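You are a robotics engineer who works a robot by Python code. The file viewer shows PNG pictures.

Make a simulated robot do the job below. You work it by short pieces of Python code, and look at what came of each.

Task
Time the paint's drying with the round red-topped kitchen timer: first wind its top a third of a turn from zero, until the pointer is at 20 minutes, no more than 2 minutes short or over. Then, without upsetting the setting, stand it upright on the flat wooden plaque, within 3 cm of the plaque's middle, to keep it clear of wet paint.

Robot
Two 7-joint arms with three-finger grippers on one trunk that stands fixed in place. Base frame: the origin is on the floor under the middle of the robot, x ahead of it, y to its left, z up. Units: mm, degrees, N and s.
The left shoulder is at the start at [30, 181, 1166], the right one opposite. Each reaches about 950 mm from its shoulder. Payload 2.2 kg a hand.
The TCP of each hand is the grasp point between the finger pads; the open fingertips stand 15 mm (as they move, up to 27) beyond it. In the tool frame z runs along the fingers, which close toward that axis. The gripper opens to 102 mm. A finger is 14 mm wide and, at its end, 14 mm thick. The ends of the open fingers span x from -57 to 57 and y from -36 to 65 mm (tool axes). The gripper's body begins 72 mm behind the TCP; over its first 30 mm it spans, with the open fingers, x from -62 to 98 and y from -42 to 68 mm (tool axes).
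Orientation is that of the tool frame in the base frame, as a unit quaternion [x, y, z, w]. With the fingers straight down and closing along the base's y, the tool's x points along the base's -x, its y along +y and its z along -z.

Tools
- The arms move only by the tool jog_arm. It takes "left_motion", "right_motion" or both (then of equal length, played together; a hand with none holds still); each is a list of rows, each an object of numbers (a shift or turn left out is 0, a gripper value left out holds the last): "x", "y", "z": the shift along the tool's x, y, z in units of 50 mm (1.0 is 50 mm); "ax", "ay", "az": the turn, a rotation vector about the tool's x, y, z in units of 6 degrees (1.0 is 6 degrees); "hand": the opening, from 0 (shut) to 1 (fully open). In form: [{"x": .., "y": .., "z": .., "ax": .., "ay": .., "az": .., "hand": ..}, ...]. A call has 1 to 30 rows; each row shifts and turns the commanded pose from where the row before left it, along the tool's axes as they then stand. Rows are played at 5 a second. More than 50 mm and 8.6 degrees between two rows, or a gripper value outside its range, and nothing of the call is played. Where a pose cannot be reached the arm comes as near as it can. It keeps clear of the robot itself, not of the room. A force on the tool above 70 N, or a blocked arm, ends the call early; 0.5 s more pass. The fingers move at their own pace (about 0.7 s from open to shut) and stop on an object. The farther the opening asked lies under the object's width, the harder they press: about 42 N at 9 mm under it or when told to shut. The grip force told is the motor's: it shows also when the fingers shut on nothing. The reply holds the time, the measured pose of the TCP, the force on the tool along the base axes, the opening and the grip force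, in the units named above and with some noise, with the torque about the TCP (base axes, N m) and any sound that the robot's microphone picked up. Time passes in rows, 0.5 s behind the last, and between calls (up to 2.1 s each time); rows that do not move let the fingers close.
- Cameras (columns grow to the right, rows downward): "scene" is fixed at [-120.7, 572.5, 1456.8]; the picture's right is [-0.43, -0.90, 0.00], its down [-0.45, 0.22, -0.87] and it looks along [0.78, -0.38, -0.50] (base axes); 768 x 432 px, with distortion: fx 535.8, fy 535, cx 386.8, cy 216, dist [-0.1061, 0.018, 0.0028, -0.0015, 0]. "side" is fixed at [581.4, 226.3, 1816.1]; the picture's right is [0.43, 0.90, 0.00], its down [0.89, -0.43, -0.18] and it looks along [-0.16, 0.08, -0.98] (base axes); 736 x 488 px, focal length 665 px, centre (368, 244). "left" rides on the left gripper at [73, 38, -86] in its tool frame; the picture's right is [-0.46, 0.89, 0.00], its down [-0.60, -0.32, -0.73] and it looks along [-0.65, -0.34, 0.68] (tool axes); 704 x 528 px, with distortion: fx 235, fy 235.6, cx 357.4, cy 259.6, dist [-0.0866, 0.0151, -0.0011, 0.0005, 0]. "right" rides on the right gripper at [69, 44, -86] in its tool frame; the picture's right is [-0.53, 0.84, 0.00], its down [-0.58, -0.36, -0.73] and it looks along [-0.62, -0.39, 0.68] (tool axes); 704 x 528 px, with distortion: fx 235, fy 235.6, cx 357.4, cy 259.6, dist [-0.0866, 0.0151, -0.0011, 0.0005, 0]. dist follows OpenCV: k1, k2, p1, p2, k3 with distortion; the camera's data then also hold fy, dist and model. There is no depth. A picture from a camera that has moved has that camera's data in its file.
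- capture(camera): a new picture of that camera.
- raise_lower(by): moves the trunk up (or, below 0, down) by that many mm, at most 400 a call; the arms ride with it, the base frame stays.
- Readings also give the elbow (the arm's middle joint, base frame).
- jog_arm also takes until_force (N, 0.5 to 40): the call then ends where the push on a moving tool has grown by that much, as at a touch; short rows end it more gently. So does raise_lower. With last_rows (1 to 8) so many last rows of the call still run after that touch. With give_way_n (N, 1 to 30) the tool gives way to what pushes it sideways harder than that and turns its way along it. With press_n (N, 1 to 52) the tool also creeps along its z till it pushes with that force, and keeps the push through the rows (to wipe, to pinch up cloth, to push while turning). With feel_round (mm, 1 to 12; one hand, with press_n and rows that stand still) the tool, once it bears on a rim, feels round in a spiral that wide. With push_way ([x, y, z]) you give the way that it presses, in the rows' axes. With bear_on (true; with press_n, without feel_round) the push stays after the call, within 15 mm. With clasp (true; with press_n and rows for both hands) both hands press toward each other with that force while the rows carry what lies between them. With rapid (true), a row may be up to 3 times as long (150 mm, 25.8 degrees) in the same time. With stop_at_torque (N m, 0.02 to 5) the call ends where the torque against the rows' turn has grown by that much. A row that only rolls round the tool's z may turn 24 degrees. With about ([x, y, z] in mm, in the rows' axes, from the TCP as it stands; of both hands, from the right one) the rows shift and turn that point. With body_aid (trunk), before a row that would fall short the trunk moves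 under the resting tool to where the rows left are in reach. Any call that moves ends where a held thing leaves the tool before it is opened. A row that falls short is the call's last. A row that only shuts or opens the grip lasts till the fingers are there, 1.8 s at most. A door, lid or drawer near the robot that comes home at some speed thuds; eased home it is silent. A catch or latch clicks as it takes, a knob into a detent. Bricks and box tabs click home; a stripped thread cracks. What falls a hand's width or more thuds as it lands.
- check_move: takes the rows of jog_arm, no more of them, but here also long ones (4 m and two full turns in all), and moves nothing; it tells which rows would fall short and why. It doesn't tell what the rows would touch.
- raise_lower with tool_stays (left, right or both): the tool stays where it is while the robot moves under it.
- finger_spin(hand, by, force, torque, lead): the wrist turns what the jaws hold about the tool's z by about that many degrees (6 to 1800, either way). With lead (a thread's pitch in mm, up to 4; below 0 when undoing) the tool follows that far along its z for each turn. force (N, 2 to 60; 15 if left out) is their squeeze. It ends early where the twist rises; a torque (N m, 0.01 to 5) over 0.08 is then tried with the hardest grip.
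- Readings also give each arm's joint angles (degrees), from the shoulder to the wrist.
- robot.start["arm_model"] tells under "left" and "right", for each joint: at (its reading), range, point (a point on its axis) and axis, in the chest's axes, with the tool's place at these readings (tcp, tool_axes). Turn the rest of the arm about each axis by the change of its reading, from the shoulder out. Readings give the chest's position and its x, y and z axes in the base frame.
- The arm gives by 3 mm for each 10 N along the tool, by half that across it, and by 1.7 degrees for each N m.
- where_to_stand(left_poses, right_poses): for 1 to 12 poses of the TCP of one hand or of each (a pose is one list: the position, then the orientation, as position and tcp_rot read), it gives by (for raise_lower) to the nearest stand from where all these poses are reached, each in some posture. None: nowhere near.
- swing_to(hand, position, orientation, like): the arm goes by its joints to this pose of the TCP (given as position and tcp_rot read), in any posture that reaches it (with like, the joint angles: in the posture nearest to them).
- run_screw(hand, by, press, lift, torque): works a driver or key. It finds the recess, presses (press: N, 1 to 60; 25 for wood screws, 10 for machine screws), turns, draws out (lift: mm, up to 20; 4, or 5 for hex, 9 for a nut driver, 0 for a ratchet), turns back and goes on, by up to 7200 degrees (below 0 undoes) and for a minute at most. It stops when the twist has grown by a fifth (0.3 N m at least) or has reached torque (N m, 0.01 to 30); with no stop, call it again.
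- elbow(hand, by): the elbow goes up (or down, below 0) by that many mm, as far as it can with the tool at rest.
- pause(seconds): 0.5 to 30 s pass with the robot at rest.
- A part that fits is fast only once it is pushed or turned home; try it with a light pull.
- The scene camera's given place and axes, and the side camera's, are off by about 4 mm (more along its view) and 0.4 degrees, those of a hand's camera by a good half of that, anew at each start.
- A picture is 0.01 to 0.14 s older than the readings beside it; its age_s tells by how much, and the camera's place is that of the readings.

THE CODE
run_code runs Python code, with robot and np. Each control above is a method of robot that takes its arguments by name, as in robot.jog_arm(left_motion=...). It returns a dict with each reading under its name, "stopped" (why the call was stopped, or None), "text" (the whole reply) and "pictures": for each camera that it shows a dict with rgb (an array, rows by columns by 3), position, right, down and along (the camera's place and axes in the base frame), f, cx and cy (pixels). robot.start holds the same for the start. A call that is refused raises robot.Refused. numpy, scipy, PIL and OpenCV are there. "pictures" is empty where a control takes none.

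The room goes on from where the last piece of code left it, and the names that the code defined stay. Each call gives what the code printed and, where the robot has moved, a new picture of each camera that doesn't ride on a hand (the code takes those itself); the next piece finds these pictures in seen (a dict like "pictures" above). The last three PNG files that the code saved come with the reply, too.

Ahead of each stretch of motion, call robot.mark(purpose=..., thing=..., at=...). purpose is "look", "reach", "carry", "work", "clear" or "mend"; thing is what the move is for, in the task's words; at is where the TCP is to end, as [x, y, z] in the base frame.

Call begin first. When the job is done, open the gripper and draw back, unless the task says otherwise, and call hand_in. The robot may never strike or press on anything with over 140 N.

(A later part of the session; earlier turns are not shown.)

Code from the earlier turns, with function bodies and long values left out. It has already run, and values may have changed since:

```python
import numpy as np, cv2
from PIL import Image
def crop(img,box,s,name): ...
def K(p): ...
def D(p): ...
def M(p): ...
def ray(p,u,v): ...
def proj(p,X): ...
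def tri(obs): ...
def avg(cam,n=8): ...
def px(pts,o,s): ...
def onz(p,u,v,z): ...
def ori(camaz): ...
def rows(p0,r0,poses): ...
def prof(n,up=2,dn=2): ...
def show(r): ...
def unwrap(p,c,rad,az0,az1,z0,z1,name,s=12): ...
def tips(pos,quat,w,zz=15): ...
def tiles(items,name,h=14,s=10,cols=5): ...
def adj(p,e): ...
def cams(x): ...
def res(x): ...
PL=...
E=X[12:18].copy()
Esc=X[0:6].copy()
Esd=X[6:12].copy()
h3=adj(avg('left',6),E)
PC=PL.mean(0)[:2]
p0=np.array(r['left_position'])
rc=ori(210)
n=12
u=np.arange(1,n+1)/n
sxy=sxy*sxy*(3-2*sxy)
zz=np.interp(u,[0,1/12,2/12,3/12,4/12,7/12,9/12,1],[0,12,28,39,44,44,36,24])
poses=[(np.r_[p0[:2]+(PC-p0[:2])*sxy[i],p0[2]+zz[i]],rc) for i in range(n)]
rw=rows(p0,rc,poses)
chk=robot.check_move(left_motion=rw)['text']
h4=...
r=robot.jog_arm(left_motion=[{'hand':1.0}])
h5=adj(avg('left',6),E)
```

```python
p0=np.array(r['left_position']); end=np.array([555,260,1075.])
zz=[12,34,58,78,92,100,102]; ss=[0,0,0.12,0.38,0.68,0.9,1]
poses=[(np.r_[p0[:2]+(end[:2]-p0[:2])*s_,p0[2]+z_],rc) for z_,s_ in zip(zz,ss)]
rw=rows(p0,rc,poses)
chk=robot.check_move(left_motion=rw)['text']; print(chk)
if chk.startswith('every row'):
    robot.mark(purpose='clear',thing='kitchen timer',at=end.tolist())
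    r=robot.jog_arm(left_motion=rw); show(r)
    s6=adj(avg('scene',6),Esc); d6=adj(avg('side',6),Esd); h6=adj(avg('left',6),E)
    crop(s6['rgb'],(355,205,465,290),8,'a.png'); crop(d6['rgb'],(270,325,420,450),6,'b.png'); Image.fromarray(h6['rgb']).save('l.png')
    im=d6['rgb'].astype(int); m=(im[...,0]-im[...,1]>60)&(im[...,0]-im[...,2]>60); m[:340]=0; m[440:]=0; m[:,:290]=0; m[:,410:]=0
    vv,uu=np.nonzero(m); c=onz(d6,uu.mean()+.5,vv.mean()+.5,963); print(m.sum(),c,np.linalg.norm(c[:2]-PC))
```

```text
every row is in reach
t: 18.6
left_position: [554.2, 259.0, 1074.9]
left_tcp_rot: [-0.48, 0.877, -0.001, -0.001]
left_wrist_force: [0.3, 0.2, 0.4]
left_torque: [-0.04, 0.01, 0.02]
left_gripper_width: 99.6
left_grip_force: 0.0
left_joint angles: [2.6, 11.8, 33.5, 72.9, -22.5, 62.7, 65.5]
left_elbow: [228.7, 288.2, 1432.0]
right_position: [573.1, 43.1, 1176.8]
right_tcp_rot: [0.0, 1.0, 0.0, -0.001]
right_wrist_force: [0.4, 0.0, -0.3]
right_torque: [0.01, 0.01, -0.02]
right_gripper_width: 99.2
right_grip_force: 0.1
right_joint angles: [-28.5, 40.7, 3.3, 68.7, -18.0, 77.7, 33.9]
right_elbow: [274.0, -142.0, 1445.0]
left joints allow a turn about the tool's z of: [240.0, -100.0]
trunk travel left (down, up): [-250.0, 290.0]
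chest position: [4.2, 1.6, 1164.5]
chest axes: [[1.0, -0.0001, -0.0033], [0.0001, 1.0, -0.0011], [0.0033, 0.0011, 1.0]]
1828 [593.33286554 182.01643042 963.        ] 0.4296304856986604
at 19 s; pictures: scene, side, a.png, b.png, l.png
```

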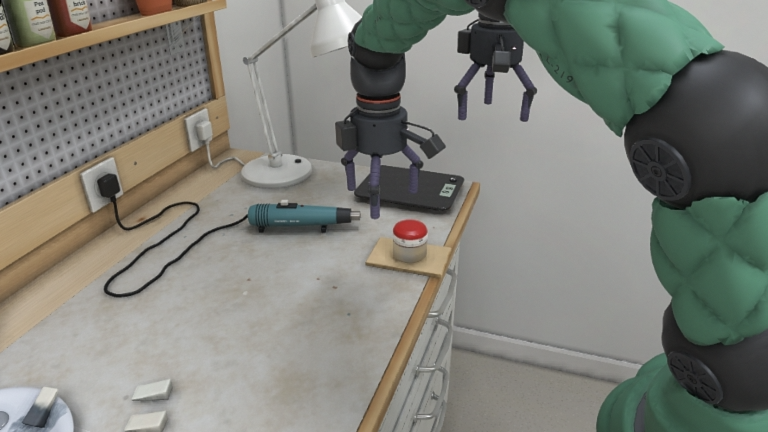

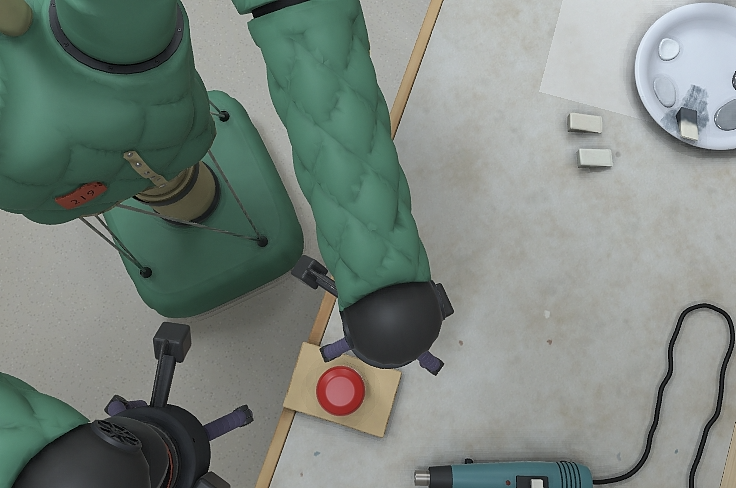

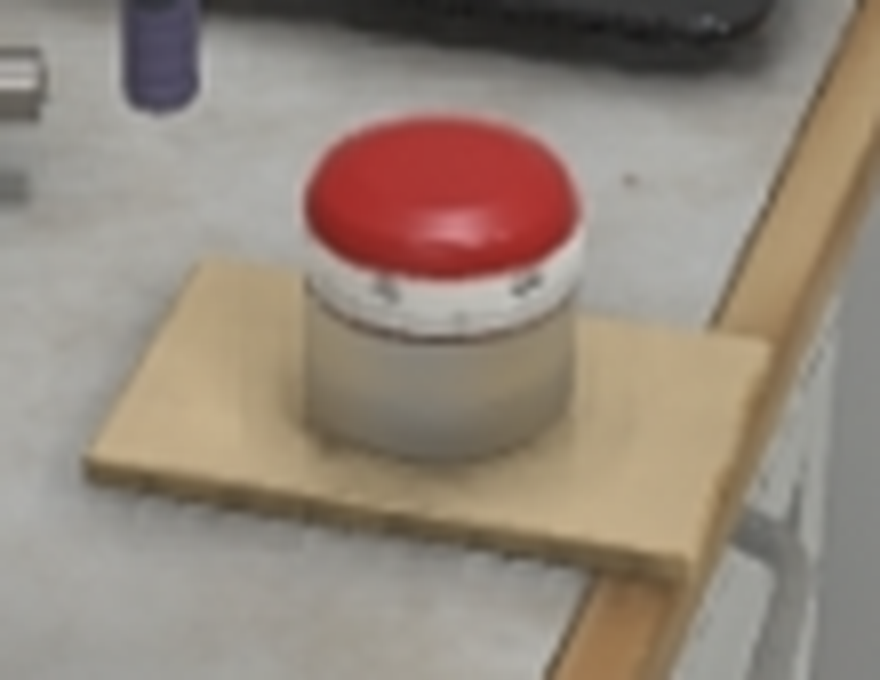

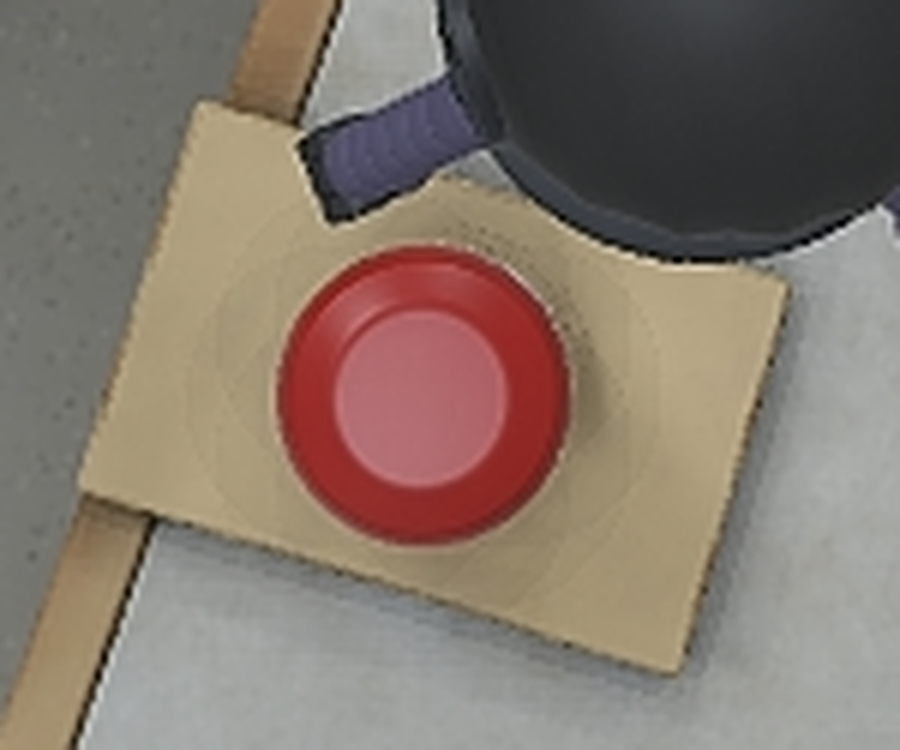

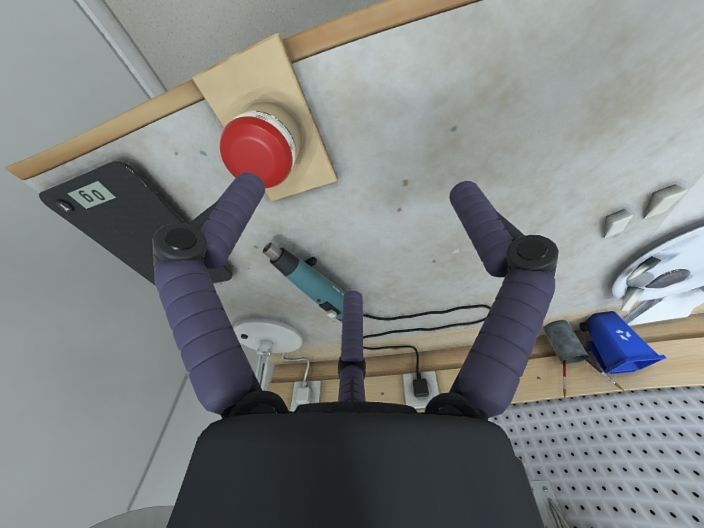

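Request:
hand_in()

```text
Handed in.
```

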